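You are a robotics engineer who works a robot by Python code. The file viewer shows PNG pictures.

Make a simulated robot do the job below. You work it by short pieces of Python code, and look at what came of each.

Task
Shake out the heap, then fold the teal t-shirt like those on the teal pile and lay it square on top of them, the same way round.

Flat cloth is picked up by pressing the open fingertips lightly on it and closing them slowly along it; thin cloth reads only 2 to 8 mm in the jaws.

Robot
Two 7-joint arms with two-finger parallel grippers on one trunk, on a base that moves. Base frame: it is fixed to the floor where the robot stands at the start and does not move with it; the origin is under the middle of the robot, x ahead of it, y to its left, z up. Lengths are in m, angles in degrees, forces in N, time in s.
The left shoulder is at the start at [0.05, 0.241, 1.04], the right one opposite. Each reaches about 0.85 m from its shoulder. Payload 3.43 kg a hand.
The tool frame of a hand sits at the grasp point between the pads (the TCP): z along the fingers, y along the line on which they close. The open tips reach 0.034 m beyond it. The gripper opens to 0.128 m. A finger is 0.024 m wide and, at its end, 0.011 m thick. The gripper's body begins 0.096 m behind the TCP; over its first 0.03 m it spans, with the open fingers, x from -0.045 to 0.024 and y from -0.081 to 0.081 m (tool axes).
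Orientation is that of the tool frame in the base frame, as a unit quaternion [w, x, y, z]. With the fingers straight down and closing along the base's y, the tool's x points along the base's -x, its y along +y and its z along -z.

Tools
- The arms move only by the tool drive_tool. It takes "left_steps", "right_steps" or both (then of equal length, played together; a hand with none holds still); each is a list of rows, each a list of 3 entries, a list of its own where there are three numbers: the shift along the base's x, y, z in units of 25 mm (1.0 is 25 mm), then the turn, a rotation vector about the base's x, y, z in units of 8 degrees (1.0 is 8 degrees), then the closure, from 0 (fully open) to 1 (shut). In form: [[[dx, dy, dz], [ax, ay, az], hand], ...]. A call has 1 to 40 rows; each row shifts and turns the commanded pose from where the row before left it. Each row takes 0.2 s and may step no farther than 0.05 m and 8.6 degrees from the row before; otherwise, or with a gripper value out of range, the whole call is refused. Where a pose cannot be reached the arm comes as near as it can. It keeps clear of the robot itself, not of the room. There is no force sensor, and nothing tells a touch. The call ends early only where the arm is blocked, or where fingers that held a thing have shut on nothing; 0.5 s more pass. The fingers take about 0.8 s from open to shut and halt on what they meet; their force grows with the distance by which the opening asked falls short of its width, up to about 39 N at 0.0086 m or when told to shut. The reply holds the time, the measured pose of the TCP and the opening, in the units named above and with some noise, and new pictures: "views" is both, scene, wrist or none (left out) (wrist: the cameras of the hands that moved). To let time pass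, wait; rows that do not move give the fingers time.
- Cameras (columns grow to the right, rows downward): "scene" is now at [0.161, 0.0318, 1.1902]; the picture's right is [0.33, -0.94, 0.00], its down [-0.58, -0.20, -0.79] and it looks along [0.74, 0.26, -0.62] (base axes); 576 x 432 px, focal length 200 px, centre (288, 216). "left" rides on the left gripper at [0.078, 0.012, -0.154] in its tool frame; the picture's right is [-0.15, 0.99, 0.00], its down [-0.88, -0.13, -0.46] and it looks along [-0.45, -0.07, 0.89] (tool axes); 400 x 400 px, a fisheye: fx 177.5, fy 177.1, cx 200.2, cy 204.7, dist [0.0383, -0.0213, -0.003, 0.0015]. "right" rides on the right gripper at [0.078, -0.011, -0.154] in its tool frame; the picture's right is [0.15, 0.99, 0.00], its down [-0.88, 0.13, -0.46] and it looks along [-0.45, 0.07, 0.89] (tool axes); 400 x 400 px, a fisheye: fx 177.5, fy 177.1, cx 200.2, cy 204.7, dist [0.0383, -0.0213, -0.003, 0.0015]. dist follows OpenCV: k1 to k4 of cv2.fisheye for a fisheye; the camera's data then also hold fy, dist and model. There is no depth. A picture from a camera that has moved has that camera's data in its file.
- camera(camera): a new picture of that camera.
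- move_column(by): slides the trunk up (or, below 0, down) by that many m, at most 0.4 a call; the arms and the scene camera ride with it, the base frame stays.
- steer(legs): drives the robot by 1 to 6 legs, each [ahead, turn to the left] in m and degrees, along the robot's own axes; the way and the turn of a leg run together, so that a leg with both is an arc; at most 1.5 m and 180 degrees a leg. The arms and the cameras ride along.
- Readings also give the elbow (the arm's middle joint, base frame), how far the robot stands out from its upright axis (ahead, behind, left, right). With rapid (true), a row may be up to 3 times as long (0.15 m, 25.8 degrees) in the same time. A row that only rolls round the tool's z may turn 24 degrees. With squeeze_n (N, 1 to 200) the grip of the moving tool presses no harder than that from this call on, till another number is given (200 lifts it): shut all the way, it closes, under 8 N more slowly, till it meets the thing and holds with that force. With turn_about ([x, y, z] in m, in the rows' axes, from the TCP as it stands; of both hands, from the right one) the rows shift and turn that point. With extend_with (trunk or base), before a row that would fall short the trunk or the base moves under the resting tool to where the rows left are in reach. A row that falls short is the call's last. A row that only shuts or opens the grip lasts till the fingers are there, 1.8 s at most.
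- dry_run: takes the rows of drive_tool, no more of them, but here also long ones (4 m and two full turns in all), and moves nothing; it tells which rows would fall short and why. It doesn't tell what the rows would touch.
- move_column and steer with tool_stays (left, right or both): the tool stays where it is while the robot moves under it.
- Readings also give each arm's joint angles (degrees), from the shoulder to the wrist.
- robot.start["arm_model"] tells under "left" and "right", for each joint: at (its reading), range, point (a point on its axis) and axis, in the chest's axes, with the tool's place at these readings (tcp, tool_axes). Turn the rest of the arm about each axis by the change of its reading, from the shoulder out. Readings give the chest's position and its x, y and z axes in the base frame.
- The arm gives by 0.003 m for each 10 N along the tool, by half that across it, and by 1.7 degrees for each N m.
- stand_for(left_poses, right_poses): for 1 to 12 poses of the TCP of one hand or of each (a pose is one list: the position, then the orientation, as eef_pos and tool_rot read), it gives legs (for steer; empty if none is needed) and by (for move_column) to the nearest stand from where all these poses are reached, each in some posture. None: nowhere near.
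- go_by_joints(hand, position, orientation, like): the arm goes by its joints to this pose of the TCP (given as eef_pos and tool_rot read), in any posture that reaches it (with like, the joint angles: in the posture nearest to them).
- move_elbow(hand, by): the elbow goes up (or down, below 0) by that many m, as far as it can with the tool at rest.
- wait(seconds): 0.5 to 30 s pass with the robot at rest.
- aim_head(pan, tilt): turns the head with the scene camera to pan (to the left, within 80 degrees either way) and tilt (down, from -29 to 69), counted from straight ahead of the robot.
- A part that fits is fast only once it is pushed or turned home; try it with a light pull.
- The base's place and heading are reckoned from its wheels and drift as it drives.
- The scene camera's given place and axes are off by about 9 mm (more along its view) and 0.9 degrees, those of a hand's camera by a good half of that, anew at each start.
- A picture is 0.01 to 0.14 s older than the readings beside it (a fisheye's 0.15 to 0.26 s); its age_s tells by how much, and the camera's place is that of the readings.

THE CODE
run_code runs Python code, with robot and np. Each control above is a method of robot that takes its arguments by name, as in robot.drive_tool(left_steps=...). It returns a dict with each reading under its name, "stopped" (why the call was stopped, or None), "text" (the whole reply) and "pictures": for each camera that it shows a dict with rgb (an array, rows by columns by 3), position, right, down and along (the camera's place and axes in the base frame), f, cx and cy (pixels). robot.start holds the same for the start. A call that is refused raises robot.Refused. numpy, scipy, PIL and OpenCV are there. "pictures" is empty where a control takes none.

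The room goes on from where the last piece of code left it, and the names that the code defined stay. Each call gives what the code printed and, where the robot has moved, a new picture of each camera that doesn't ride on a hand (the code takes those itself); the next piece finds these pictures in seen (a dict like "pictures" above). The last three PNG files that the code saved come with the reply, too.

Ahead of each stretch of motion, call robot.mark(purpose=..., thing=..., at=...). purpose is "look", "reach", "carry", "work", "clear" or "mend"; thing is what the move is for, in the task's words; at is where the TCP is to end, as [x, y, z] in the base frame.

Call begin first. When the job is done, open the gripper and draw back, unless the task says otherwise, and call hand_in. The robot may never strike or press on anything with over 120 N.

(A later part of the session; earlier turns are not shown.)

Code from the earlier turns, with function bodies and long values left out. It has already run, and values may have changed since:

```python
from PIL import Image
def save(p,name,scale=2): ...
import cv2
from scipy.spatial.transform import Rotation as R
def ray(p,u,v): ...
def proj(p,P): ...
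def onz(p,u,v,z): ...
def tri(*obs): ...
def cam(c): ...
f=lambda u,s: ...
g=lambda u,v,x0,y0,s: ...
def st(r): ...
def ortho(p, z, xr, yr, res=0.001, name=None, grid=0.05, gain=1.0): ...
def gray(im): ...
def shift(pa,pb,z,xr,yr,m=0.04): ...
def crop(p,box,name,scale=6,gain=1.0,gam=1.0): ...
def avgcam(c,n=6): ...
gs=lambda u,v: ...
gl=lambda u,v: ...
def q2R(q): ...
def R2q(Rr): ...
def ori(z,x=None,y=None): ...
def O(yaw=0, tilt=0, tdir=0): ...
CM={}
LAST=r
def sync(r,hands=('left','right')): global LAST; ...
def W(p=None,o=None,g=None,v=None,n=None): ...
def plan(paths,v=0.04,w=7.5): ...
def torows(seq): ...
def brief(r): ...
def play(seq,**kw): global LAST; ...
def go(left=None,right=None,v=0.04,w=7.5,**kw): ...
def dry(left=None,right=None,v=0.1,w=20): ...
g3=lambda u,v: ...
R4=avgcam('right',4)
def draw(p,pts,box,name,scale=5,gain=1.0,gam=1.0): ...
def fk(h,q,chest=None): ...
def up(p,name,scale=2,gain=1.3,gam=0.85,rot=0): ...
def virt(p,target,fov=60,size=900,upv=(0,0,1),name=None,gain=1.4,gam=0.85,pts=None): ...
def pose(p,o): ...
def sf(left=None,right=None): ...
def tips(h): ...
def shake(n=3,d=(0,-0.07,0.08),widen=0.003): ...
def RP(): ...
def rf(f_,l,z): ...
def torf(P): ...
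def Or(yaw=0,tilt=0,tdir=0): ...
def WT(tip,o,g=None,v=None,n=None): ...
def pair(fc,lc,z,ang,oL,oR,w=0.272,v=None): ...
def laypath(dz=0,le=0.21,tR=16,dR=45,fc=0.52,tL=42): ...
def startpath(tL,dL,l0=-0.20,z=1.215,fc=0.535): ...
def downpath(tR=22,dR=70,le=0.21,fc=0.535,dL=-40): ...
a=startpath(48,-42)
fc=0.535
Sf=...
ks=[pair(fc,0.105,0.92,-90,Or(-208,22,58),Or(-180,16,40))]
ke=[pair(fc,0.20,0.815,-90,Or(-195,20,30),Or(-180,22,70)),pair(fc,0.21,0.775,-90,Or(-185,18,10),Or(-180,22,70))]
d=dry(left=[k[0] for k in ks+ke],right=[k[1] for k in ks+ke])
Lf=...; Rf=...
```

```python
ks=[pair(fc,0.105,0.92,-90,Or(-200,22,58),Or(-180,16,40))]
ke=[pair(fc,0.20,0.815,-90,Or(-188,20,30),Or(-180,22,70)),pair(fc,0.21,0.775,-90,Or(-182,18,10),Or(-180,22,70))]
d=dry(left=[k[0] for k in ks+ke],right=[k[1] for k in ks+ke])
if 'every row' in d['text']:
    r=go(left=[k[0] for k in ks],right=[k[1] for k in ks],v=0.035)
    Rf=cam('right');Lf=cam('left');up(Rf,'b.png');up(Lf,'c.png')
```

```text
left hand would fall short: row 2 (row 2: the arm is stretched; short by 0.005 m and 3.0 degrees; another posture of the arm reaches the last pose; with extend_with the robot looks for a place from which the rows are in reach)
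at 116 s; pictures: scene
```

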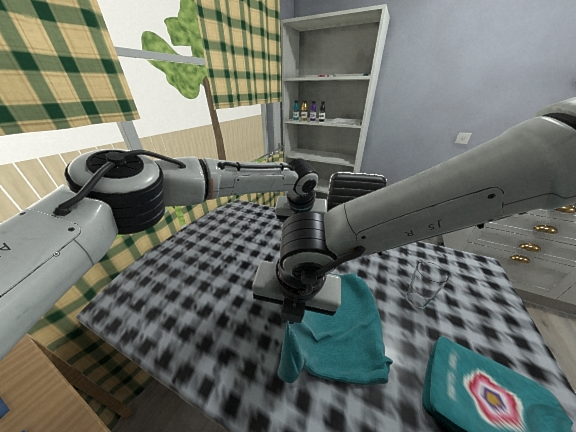

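```python
for oL in [Or(-205,22,42),Or(-200,22,35),Or(-200,22,20)]:
    ks=[pair(fc,0.105,0.92,-90,oL,Or(-180,16,40))]
    ke=[pair(fc,0.20,0.815,-90,Or(-188,21,15),Or(-180,22,70)),pair(fc,0.21,0.775,-90,Or(-182,21,5),Or(-180,22,70))]
    d=dry(left=[k[0] for k in ks+ke],right=[k[1] for k in ks+ke])
    if 'every row' in d['text']:
        r=go(left=[k[0] for k in ks],right=[k[1] for k in ks],v=0.035)
        Rf=cam('right');Lf=cam('left');up(Rf,'b.png');up(Lf,'c.png'); break
```

```text
every row is in reach
left [1.1799, -0.0594, 0.9517] err [-0.0005  0.0003  0.0002] 0.4 grip 0.0031 J [93.7, -3.9, -117.0, 37.6, 91.7, -74.2, -161.8] elb [1.212, 0.265, 1.231]
right [1.1207, 0.2033, 0.9528] err [-0.0001 -0.0001  0.0001] 0.3 grip 0.0028 J [116.9, -6.2, -122.4, 100.0, -81.6, 44.6, 101.1] elb [0.822, 0.204, 1.349]
t 117.5 stopped None chest [0.9325, 0.5673, 1.22] [0.9344, 0.5619, -76.7] {"left joints allow a turn about the tool's z of": [10.0, -330.0], "right joints allow a turn about the tool's z of": [70.0, -270.0]}
at 118 s; pictures: scene, b.png, c.png
```

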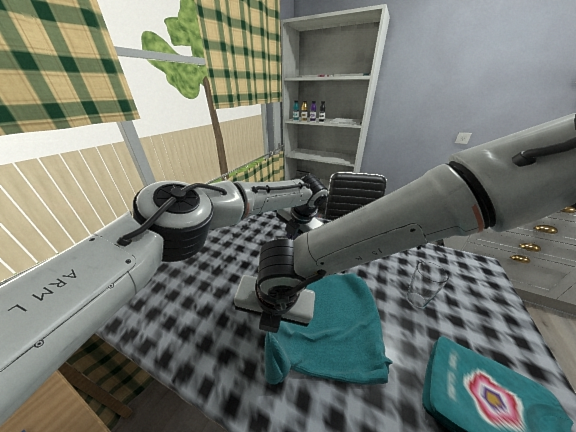

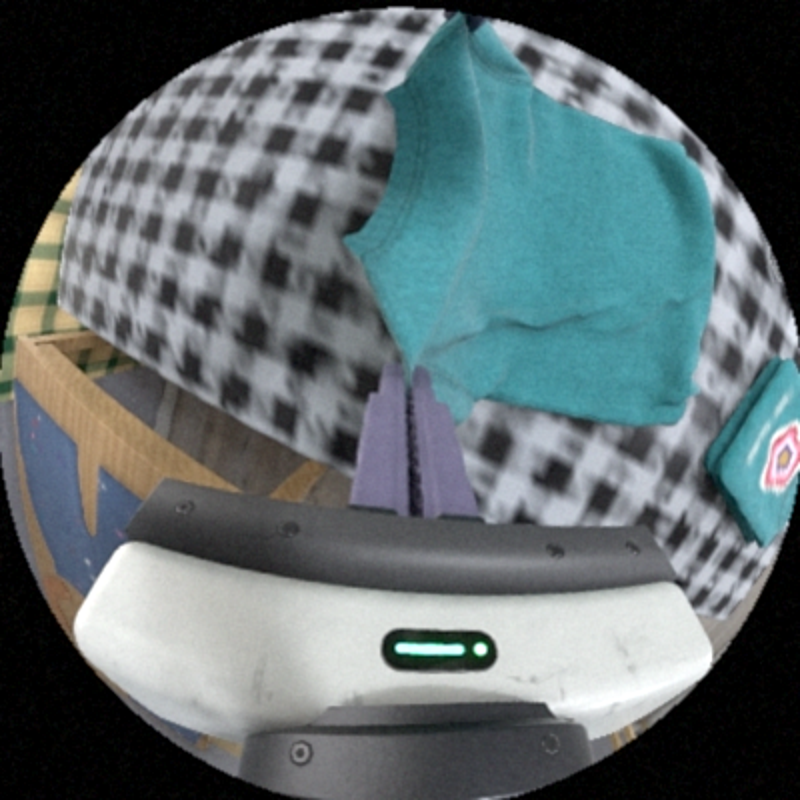

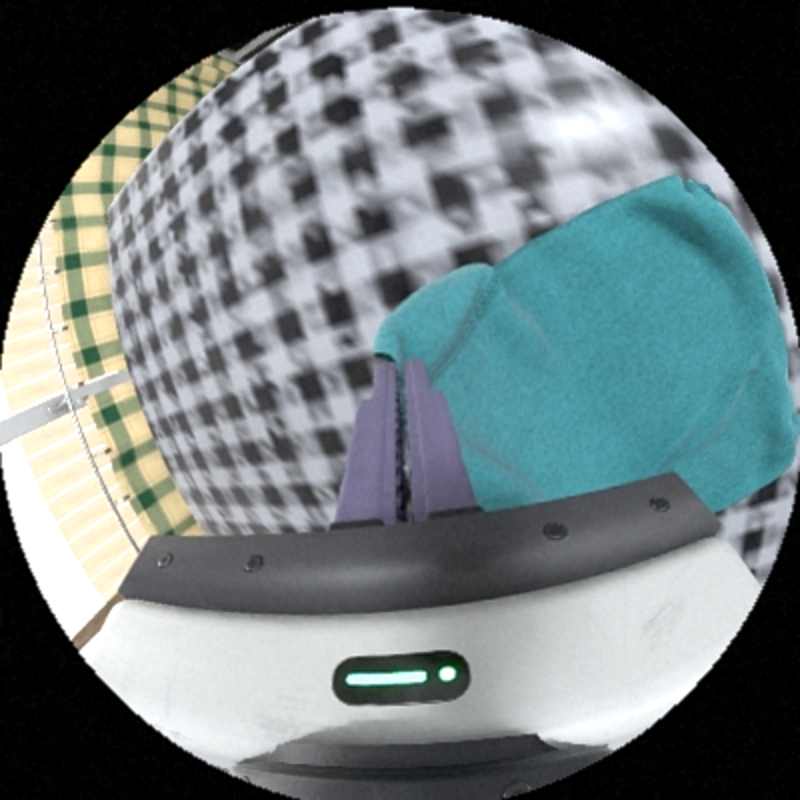

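```python
ks=[pair(fc,0.105,0.935,-90,Or(-180,60,-68),Or(-180,16,40))]
ke=[pair(fc,0.19,0.83,-90,Or(-180,56,-58),Or(-180,22,70)),pair(fc,0.21,0.785,-90,Or(-180,54,-54),Or(-180,22,70))]
d=dry(left=[k[0] for k in ks+ke],right=[k[1] for k in ks+ke])
if 'every row' in d['text']:
    r=go(left=[k[0] for k in ks],right=[k[1] for k in ks],v=0.035,w=8)
    Rf=cam('right');Lf=cam('left');up(Rf,'b.png');up(Lf,'c.png')
```

```text
left hand would fall short: row 4, 5, 6, 7 (row 4: joint 7 at its end (1 is at the shoulder); short by 0.006 m and 14.0 degrees; another posture of the arm reaches the last pose; with extend_with the robot looks for a place from which the rows are in reach)
at 119 s; pictures: scene
```

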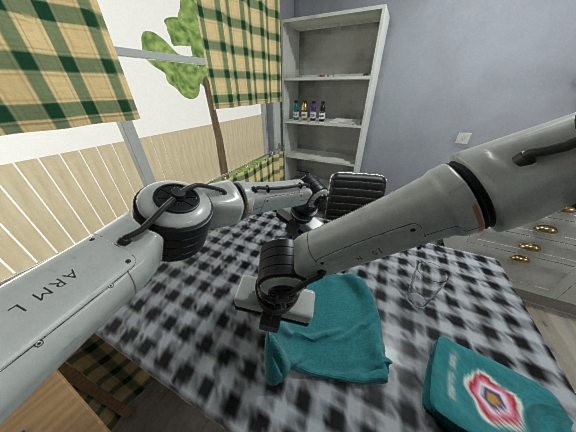

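```python
def axes_r():
    a=np.radians(RP()[1]); return np.array([np.cos(a),np.sin(a),0]),np.array([-np.sin(a),np.cos(a),0]),np.array([0,0,1.])
def sheet(phi,t,roll=0):
    F,Lv,Z=axes_r(); ph=np.radians(phi); t=np.radians(t)
    u=np.sin(ph)*Lv+np.cos(ph)*Z; n=np.cos(ph)*Lv-np.sin(ph)*Z
    return ori(-u*np.cos(t)+F*np.sin(t),y=-n)*R.from_euler('z',roll,degrees=True)
for phi,t,roll in [(55,22,0),(55,30,0),(45,25,0),(55,25,-20),(45,30,-15),(35,28,0)]:
    oL=sheet(phi,t,roll)
    ks=[pair(fc,0.105,0.935,-90,oL,Or(-180,16,40))]
    ke=[pair(fc,0.19,0.83,-90,sheet(min(phi,45),32,roll),Or(-180,22,70)),pair(fc,0.21,0.785,-90,sheet(min(phi,45),34,roll),Or(-180,22,70))]
    print(phi,t,roll);d=dry(left=[k[0] for k in ks+ke],right=[k[1] for k in ks+ke])
```

```text
55 22 0
left hand would fall short: row 8 (row 8: joint 7 at its end (1 is at the shoulder); short by 0.05 m and 2.0 degrees; another posture of the arm reaches the last pose; with extend_with the robot looks for a place from which the rows are in reach)
55 30 0
left hand would fall short: row 8 (row 8: joint 7 at its end (1 is at the shoulder); short by 0.05 m and 2.0 degrees; another posture of the arm reaches the last pose; with extend_with the robot looks for a place from which the rows are in reach)
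45 25 0
left hand would fall short: row 7 (row 7: joint 7 at its end (1 is at the shoulder); short by 0.049 m and 2.0 degrees; another posture of the arm reaches the last pose; with extend_with the robot looks for a place from which the rows are in reach)
55 25 -20
every row is in reach
45 30 -15
every row is in reach
35 28 0
every row is in reach
at 119 s; pictures: scene
```

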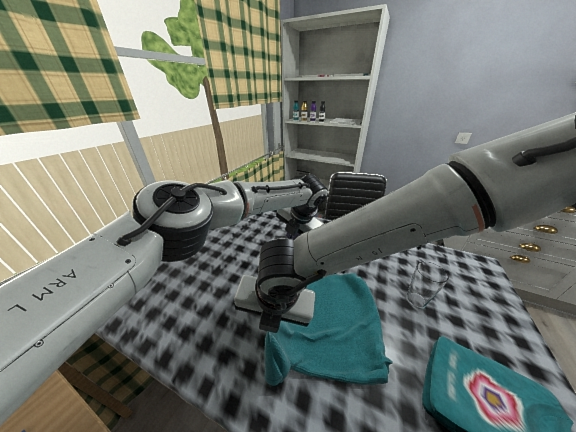

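```python
ks=[pair(fc,0.105,0.935,-90,sheet(52,22),Or(-180,16,40))]
ke=[pair(fc,0.19,0.83,-90,sheet(38,28),Or(-180,22,70)),pair(fc,0.21,0.785,-90,sheet(34,30),Or(-180,22,70))]
d=dry(left=[k[0] for k in ks+ke],right=[k[1] for k in ks+ke])
if 'every row' in d['text']:
    r=go(left=[k[0] for k in ks],right=[k[1] for k in ks],v=0.035,w=8)
    Rf=cam('right');Lf=cam('left');up(Rf,'b.png');up(Lf,'c.png')
```

```text
every row is in reach
left [1.2122, -0.0493, 0.9548] err [ 0.     -0.0005  0.0004] 0.2 grip 0.0031 J [72.9, 36.4, -83.6, 61.2, 128.0, -42.7, -170.1] elb [1.4, 0.369, 1.145]
right [1.1209, 0.2036, 0.9683] err [0.     0.0002 0.0006] 0.4 grip 0.0028 J [118.3, -5.2, -120.7, 100.4, -79.9, 46.1, 99.8] elb [0.817, 0.206, 1.356]
t 121.0 stopped None chest [0.9326, 0.5673, 1.2196] [0.9344, 0.5619, -76.7] {"left joints allow a turn about the tool's z of": [0.0, -360.0], "right joints allow a turn about the tool's z of": [70.0, -270.0]}
at 121 s; pictures: scene, b.png, c.png
```

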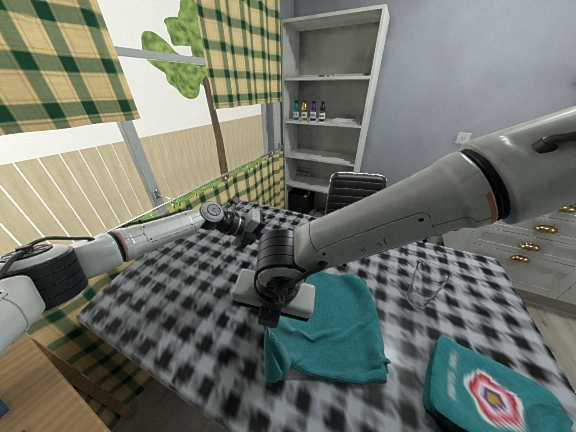

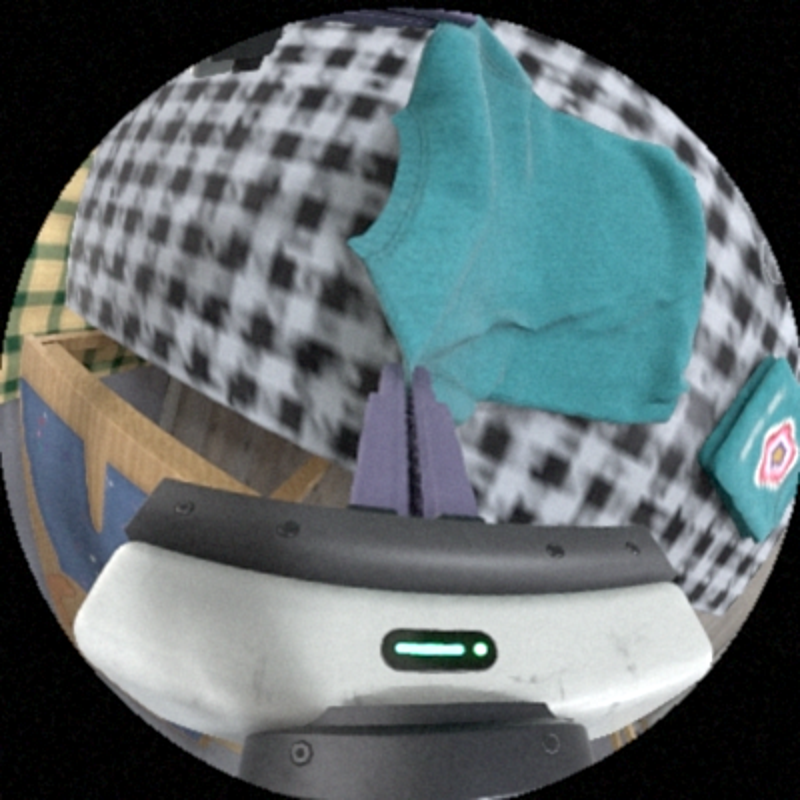

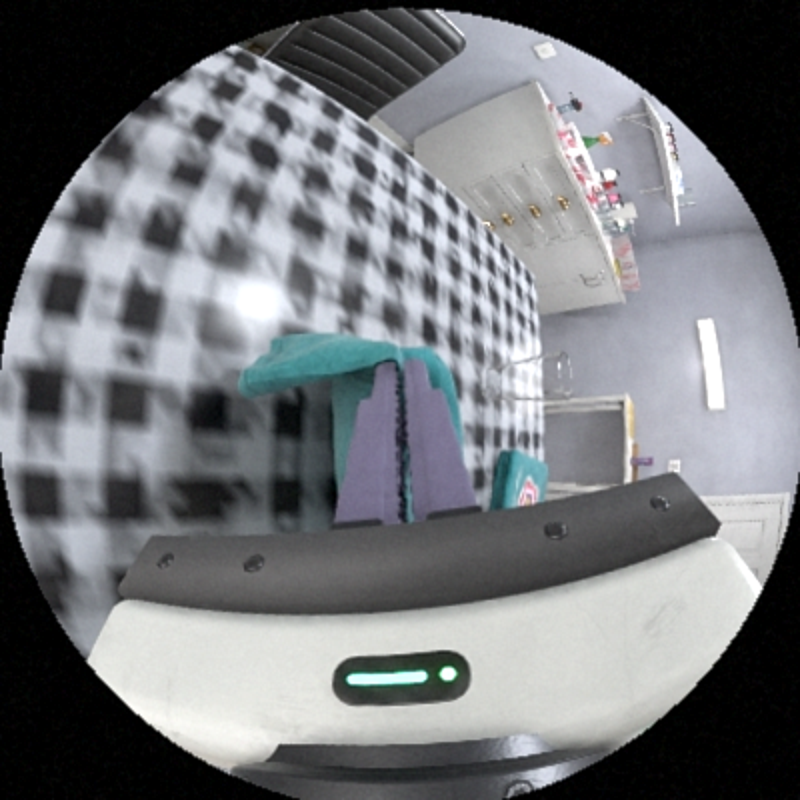

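```python
fN=fc-0.136; fF=fc+0.136
lp=[WT(rf(fF,0.135,0.888),sheet(44,25)),WT(rf(fF-0.045,0.165,0.848),sheet(38,27)),WT(rf(fF-0.06,0.195,0.81),sheet(34,28))]
rp=[WT(rf(fN,0.135,0.888),Or(-180,18,50)),WT(rf(fN+0.005,0.165,0.848),Or(-180,20,60)),WT(rf(fN+0.012,0.20,0.805),Or(-180,22,72))]
d=dry(left=lp,right=rp)
if 'every row' in d['text']:
    r=go(left=lp,right=rp,v=0.025,w=8)
    Rf=cam('right');Lf=cam('left');up(Rf,'b.png');up(Lf,'c.png')
```

```text
every row is in reach
left [1.2775, 0.0315, 0.8353] err [ 0.0001 -0.      0.0004] 0.2 grip 0.0031 J [71.1, 48.9, -100.2, 79.6, 103.4, -23.1, -154.3] elb [1.441, 0.425, 1.142]
right [1.2103, 0.2093, 0.8364] err [-0.0006  0.0003 -0.0001] 0.2 grip 0.0028 J [88.1, -12.2, -119.3, 75.3, -92.4, 40.7, 91.9] elb [0.858, 0.191, 1.196]
t 124.1 stopped None chest [0.9325, 0.5674, 1.216] [0.9344, 0.5619, -76.7] {"left joints allow a turn about the tool's z of": [20.0, -360.0], "right joints allow a turn about the tool's z of": [80.0, -260.0]}
at 124 s; pictures: scene, b.png, c.png
```

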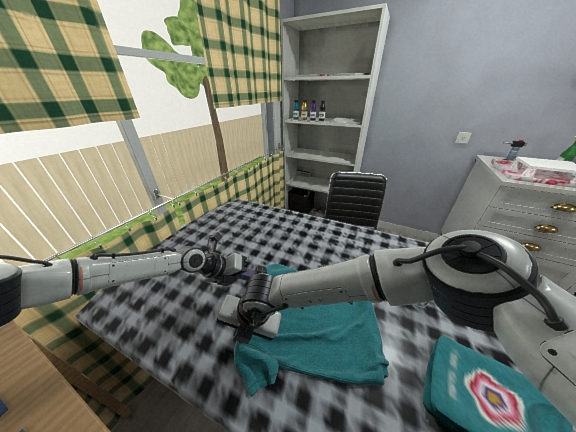

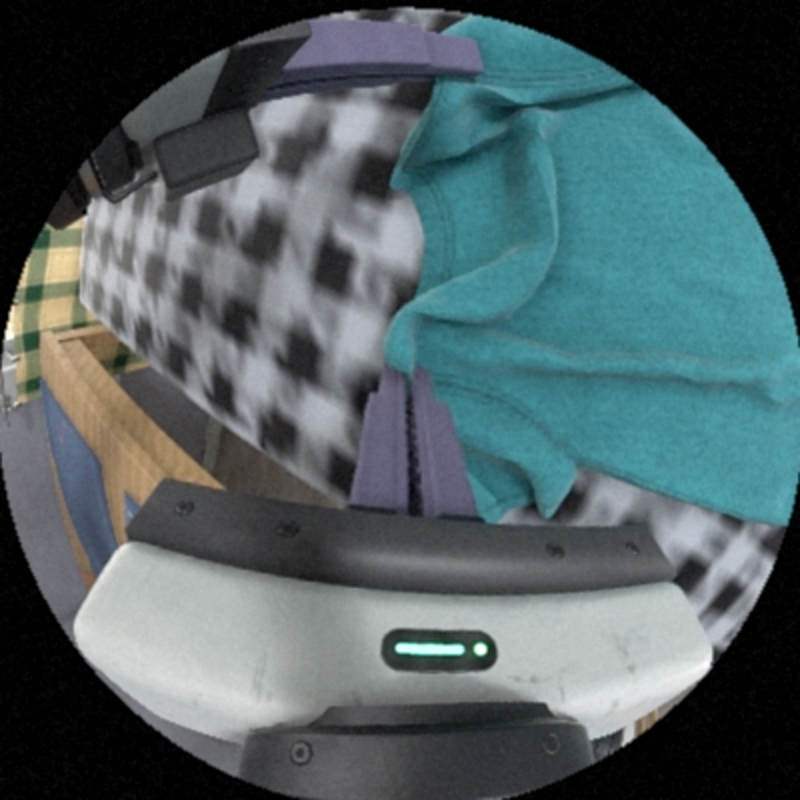

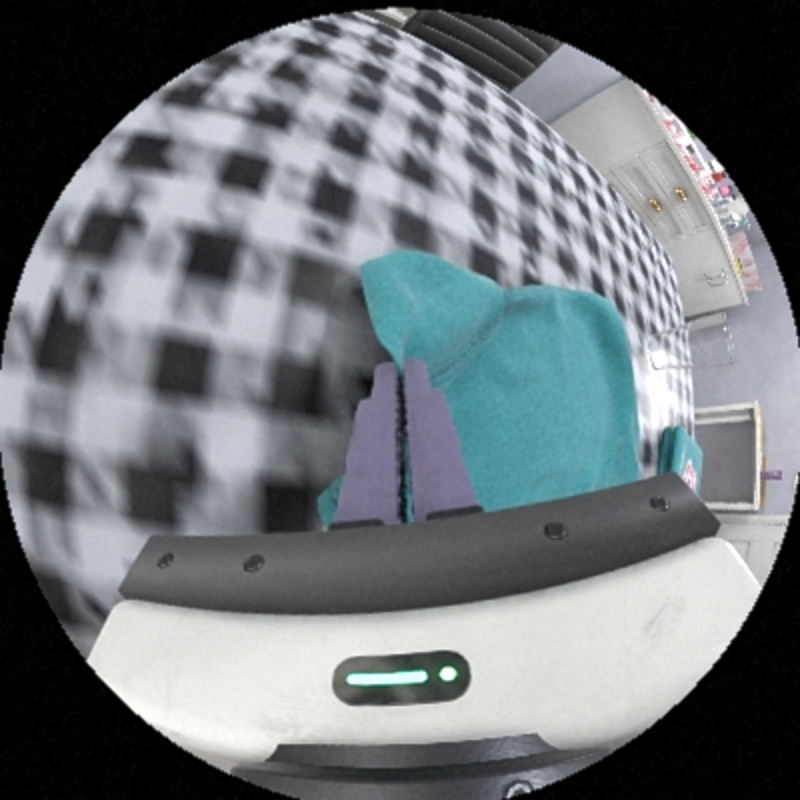

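```python
def orf(p,z,fr,lr,res=0.001,name=None,grid=0.05,gain=1.3,gam=0.9,pts=None,polys=None):
    # robot-frame top view: up = ahead, left = left
    ls=np.arange(lr[1],lr[0],-res); fs=np.arange(fr[1],fr[0],-res)
    Lg,Fg=np.meshgrid(ls,fs); F,Lv,Z=axes_r(); c=RP()[0]
    P=c+Fg[...,None]*F+Lg[...,None]*Lv+np.array([0,0,z])
    uv=proj(p,P).astype(np.float32); im=cv2.remap(p['rgb'],uv[...,0],uv[...,1],cv2.INTER_CUBIC)
    im=(np.clip(((im/255.)**gam)*gain,0,1)*255).astype(np.uint8)
    if name:
        im2=im.copy(); px=lambda f_,l:(int(round((lr[1]-l)/res)),int(round((fr[1]-f_)/res)))
        if grid:
            for f_ in np.arange(np.ceil(fr[0]/grid)*grid,fr[1],grid):
                cv2.putText(im2,'%.2f'%f_,(2,px(f_,0)[1]+4),0,0.45,(255,255,0),1)
                for l in np.arange(np.ceil(lr[0]/grid)*grid,lr[1],grid): cv2.circle(im2,px(f_,l),1,(255,255,0),-1)
            for l in np.arange(np.ceil(lr[0]/grid)*grid,lr[1],grid): cv2.putText(im2,'%.2f'%l,(px(0,l)[0]-18,14),0,0.42,(255,255,0),1)
        for lab,(f_,l) in (pts or []):
            cv2.circle(im2,px(f_,l),3,(255,0,0),-1); cv2.putText(im2,str(lab),(px(f_,l)[0]+5,px(f_,l)[1]),0,0.45,(255,0,0),1)
        for pl in (polys or []):
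            cv2.polylines(im2,[np.array([px(*q[:2]) for q in pl],np.int32)],len(pl)>2,(255,0,0),1)
        Image.fromarray(im2).save(name)
    return im
Lf=avgcam('left',4);Sf=avgcam('scene',4)
orf(Lf,0.775,(0.45,0.9),(-0.3,0.35),0.0007,'a.png')
orf(Sf,0.77,(0.2,0.9),(-0.5,0.4),0.0009,'b.png')
virt(Lf,rf(0.66,0.14,0.78),60,800,name='c.png');
```

```text
at 124 s; pictures: a.png, b.png, c.png
```

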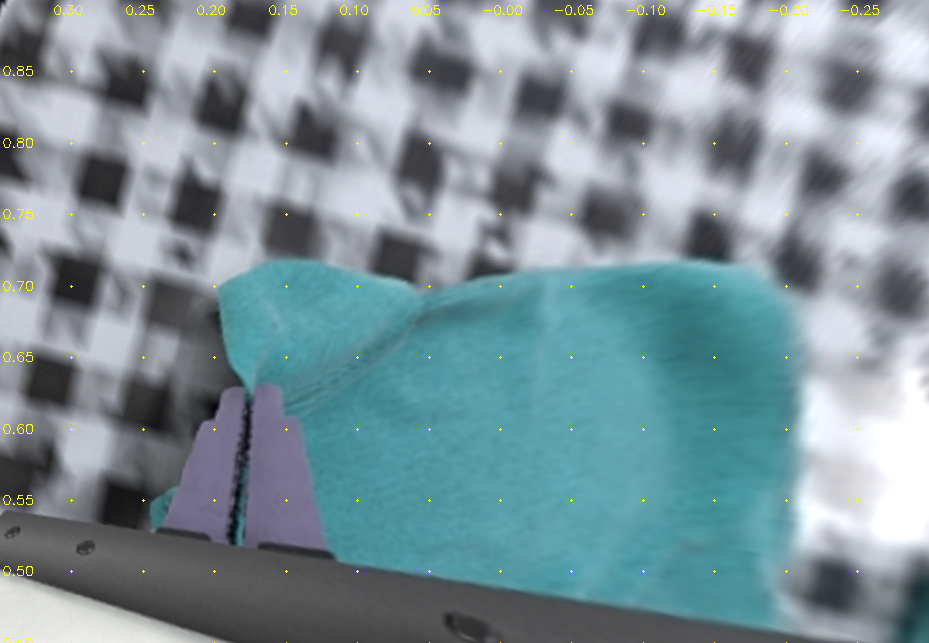

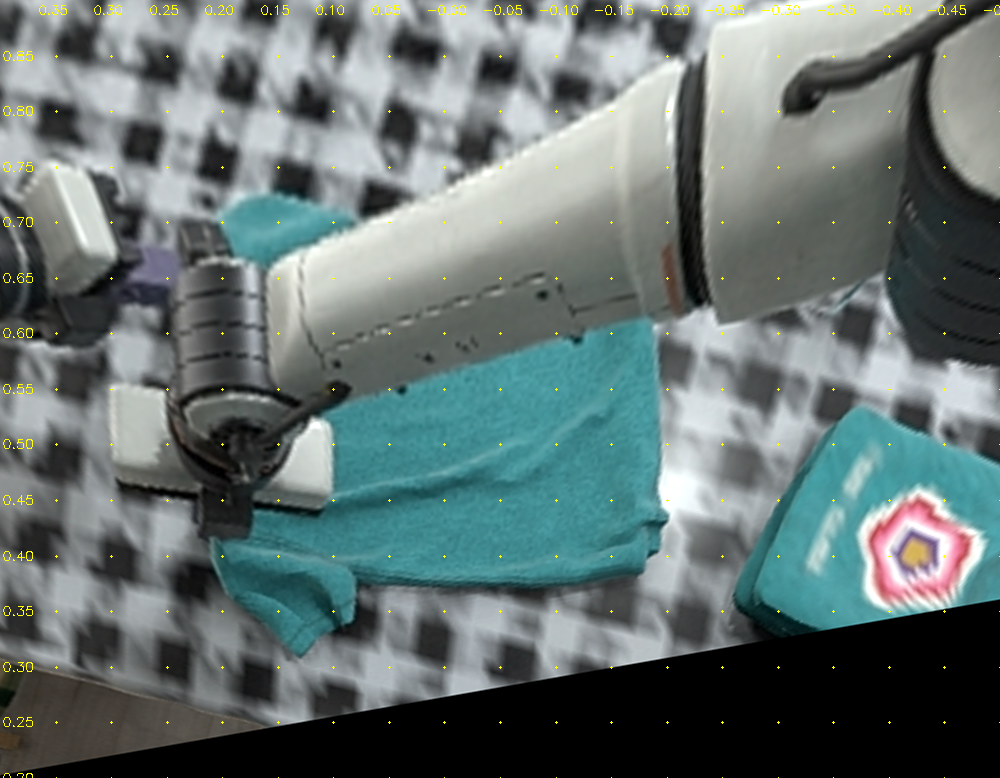

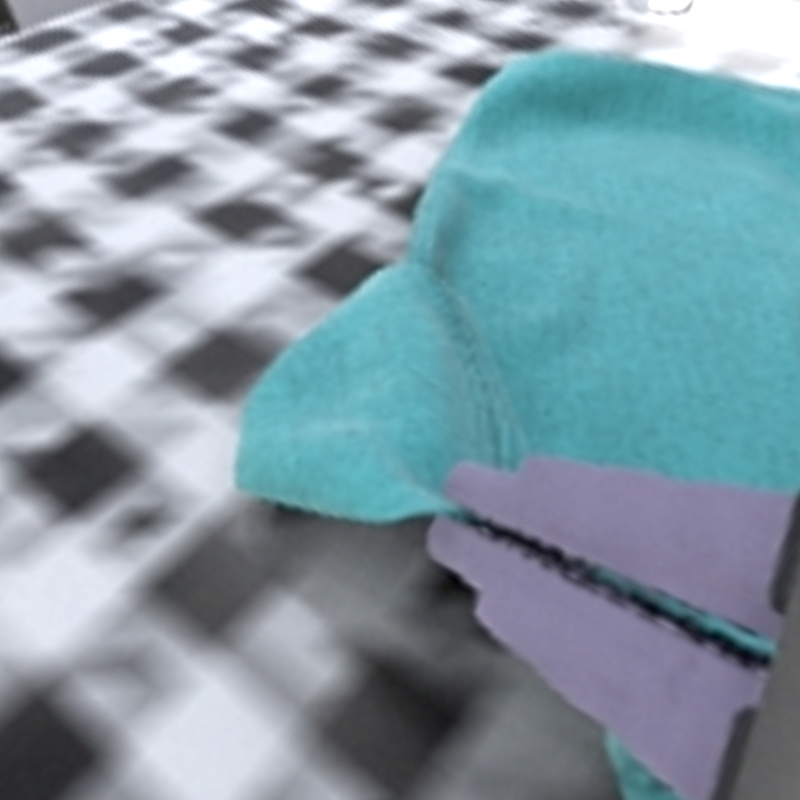

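```python
for le,tR in [(0.265,34),(0.265,40),(0.25,36),(0.24,34)]:
    lp=[WT(rf(fF-0.02,0.225,0.795),sheet(30,26)),WT(rf(fF+0.003,le,0.785),sheet(26,26))]
    rp=[WT(rf(fN+0.005,0.225,0.795),Or(-180,tR-7,76)),WT(rf(fN+0.003,le,0.783),Or(-180,tR,78))]
    d=dry(left=lp,right=rp)
    if 'every row' in d['text']:
        robot.mark(purpose="work",thing="lay the teal t-shirt flat, print down",at=[float(x) for x in lp[-1]['p']])
        r=go(left=lp,right=rp,v=0.018,w=6)
        Rf=cam('right');Lf=avgcam('left',3);Sf=avgcam('scene',4);up(Rf,'c.png')
        orf(Lf,0.775,(0.45,0.9),(-0.3,0.35),0.0007,'a.png')
        orf(Sf,0.77,(0.2,0.9),(-0.5,0.4),0.0009,'b.png'); break
```

```text
every row is in reach
left [1.3472, -0.0117, 0.8149] err [-0.0098  0.0038  0.0024] 0.6 grip 0.0031 J [55.6, 36.9, -64.3, 53.5, 89.6, -46.6, -171.9] elb [1.396, 0.401, 1.081]
right [1.2656, 0.2313, 0.8111] err [-0.0002  0.0001 -0.0001] 0.2 grip 0.0028 J [76.6, -14.2, -117.0, 67.5, -102.1, 29.7, 91.6] elb [0.866, 0.206, 1.142]
t 126.2 stopped None chest [0.9325, 0.5672, 1.2195] [0.9344, 0.5619, -76.7] {'left hand out of reach, approached as far as the arm can': 'row 6 (row 6: joint 7 at its end (1 is at the shoulder); short by 0.01 m and 1.0 degrees)', "left joints allow a turn about the tool's z of": [0.0, -340.0], "right joints allow a turn about the tool's z of": [110.0, -110.0]}
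at 126 s; pictures: scene, c.png, a.png, b.png
```

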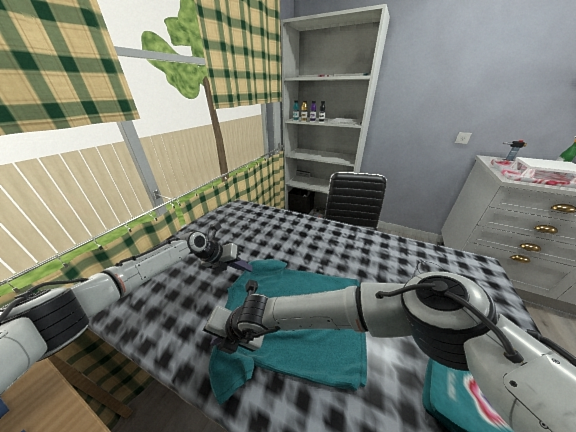

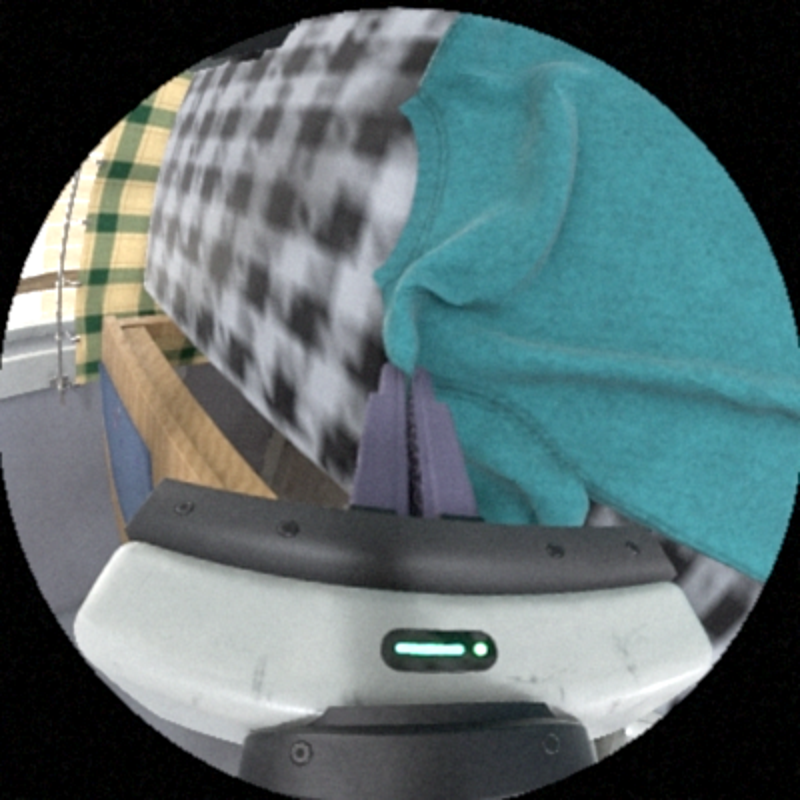

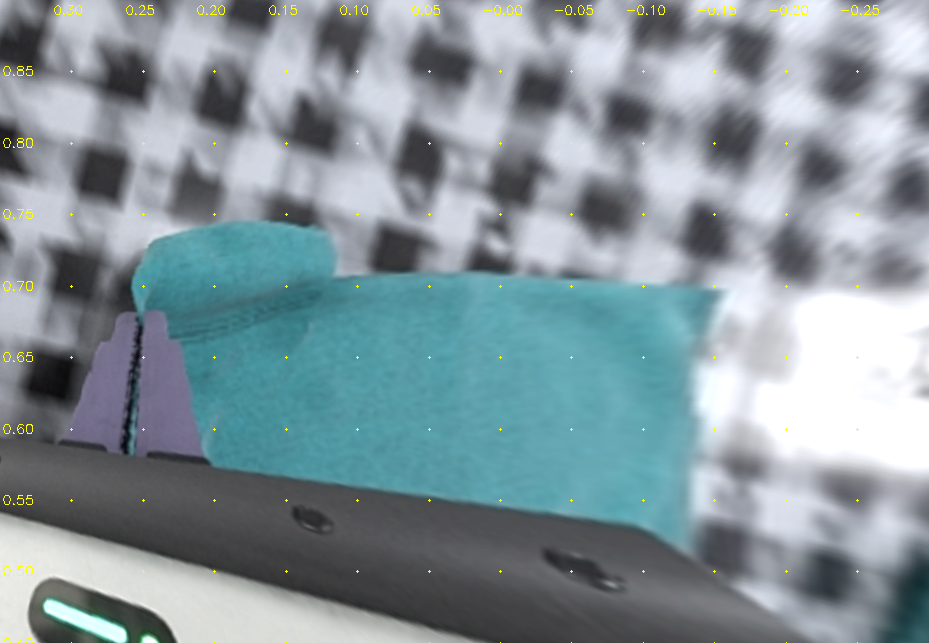

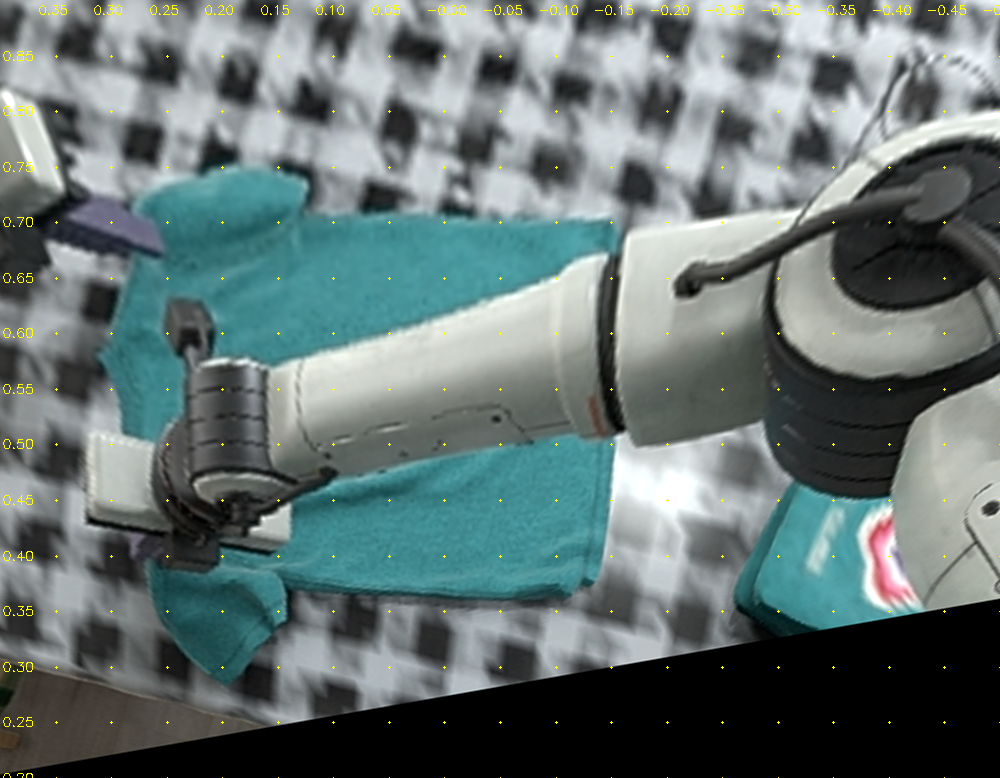

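```python
sync(LAST,['left'])
pl,pr=tips('left'),tips('right'); F,Lv,Z=axes_r()
lp=[W(g=0.84,n=2),W(n=2),WT(pl+0.025*Lv+0.05*Z,CM['left'][1]*R.from_euler('z',-6,degrees=True),0.75,v=0.02),WT(rf(0.55,0.36,0.93),Or(-135,15,-20),0.7),WT(rf(0.38,0.34,0.94),Or(-90,0,0),0.65)]
rp=[W(g=0.84,n=2),W(n=2),WT(pr+0.008*Lv+0.05*Z,CM['right'][1],0.75,v=0.02),WT(rf(0.40,0.05,0.93),Or(-135,18,60),0.7),WT(rf(0.38,-0.22,0.94),Or(-90,0,0),0.65)]
d=dry(left=lp,right=rp)
if 'every row' in d['text']:
    robot.mark(purpose="clear",thing="teal t-shirt",at=[float(x) for x in lp[-1]['p']])
    r=go(left=lp,right=rp,v=0.045,w=8)
    r=robot.aim_head(pan=5,tilt=56)
    Rg=avgcam('right',4);Lg=avgcam('left',4);Sg=avgcam('scene',8)
    orf(Sg,0.77,(0.2,0.9),(-0.6,0.4),0.0008,'a.png')
    orf(Lg,0.77,(0.2,0.85),(-0.2,0.5),0.0008,'b.png')
    orf(Rg,0.77,(0.2,0.85),(-0.6,0.1),0.0008,'c.png')
```

```text
every row is in reach
left [1.3527, 0.2696, 0.9746] err [ 0.     -0.0007  0.0006] 0.5 grip 0.0451 J [67.1, 72.7, -65.6, 117.8, 85.0, -94.9, -46.8] elb [1.485, 0.54, 1.185]
right [0.8066, 0.1412, 0.9744] err [-0.0011 -0.0003  0.0004] 0.3 grip 0.0445 J [116.6, 50.2, -123.5, 120.5, -81.0, 71.0, -26.3] elb [0.533, 0.222, 1.305]
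t 131.6 stopped None chest [0.9324, 0.5675, 1.2198] [0.9344, 0.5619, -76.7] {"left joints allow a turn about the tool's z of": [120.0, -220.0], "right joints allow a turn about the tool's z of": [200.0, -140.0]}
at 133 s; pictures: scene, a.png, b.png, c.png
```

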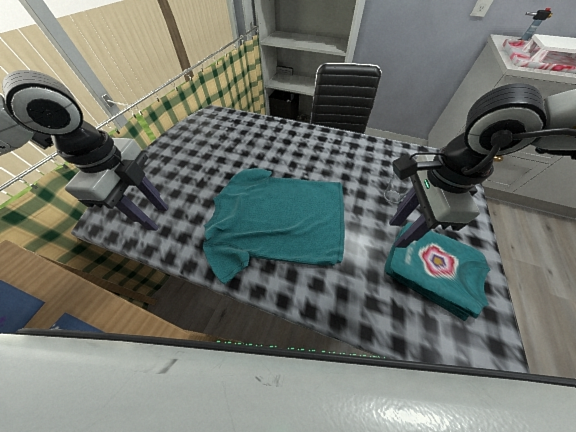

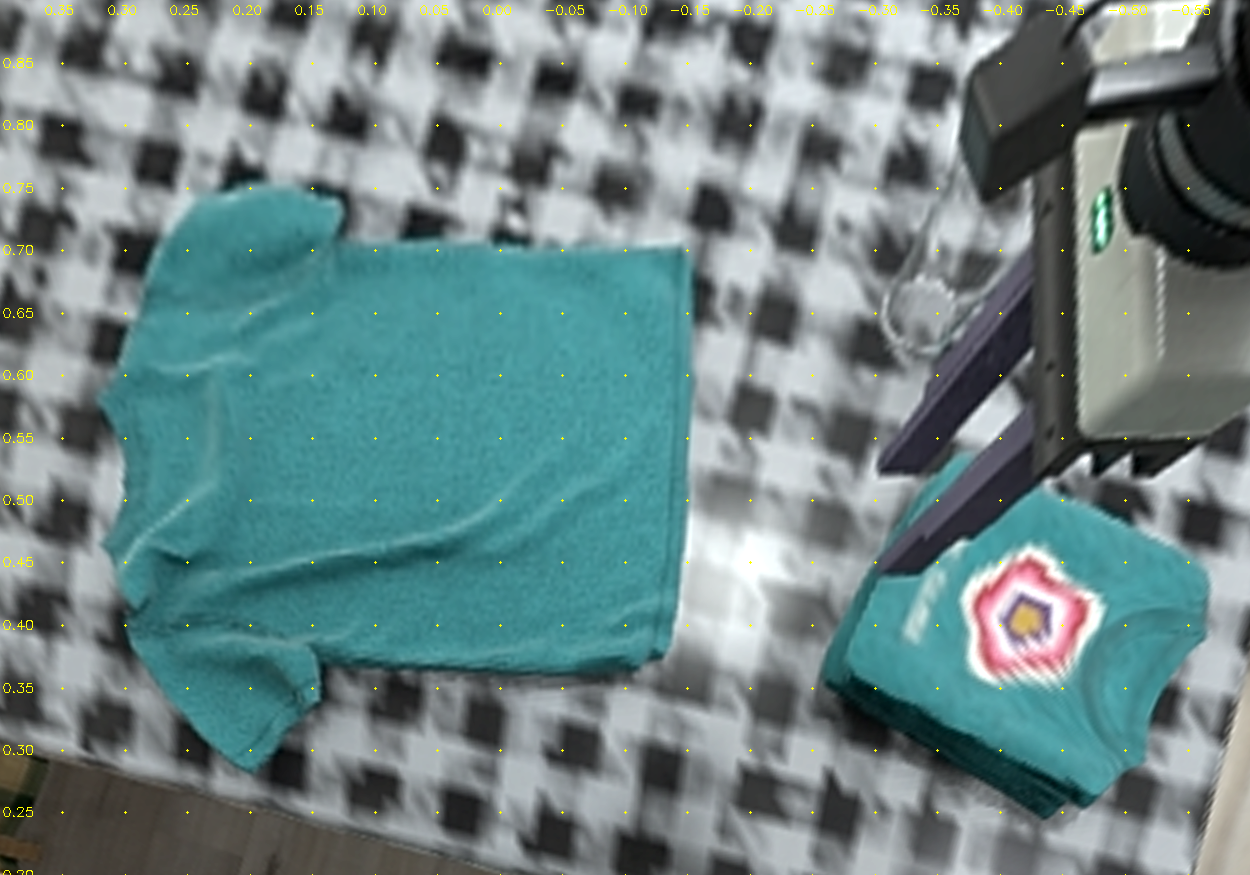

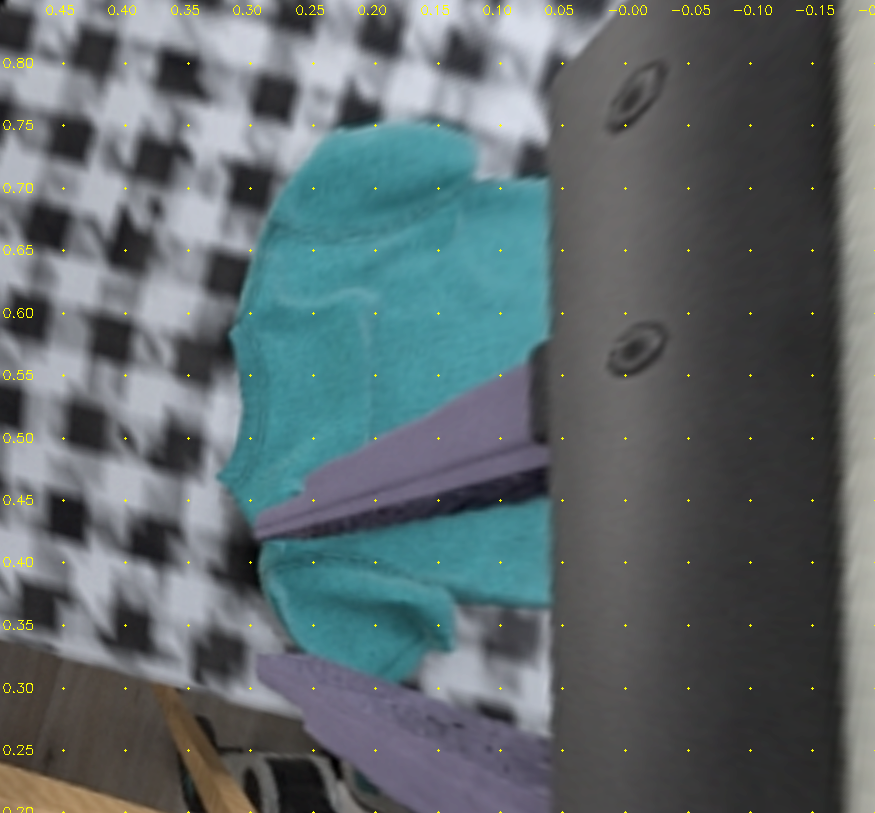

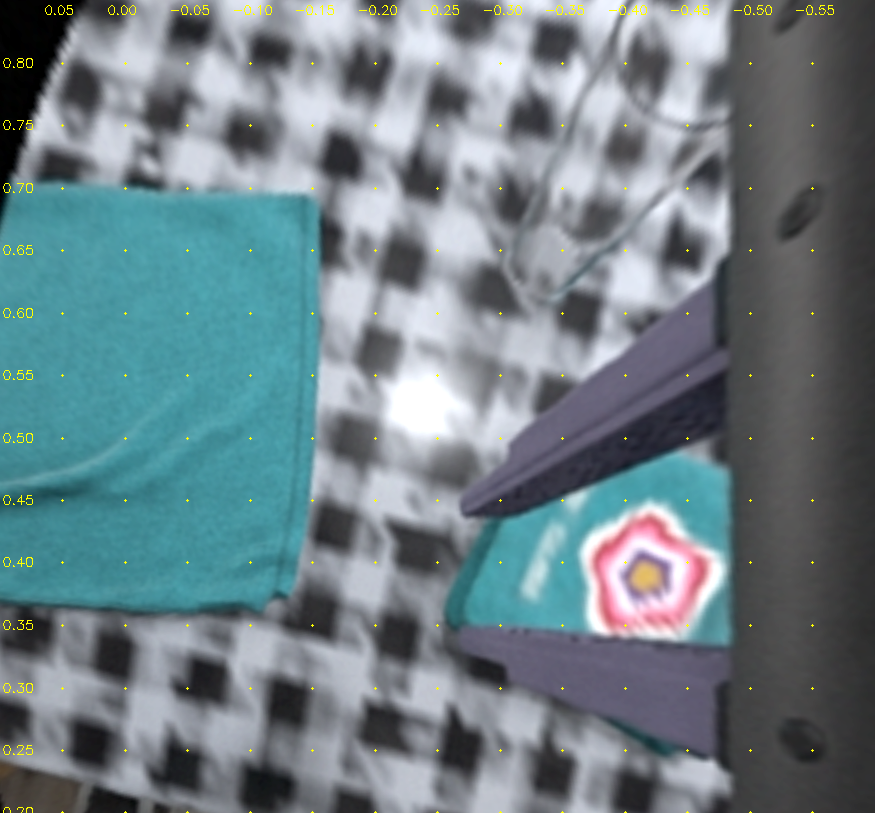

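```python
orf(Sg,0.81,(0.2,0.6),(-0.62,-0.2),0.0005,'a.png',0.02)
ortho(R4,0.81,(0.47,0.82),(-0.06,0.28),0.0004,'b.png',0.02,1.3)
im1=orf(Rg,0.77,(0.32,0.44),(-0.18,-0.02),0.0003,gain=1.8,gam=1.3)
im2=orf(Lg,0.775,(0.26,0.50),(0.1,0.34),0.0004,gain=1.8,gam=1.3)
im3=orf(Sg,0.775,(0.26,0.50),(0.1,0.34),0.0004,gain=1.8,gam=1.3)
cv=np.zeros((1010,1210,3),np.uint8); cv[:im2.shape[0],:im2.shape[1]]=im2; cv[:im3.shape[0],605:605+im3.shape[1]]=im3; cv[605:605+im1.shape[0],:im1.shape[1]]=im1
Image.fromarray(cv).save('c.png')
```

```text
at 133 s; pictures: a.png, b.png, c.png
```

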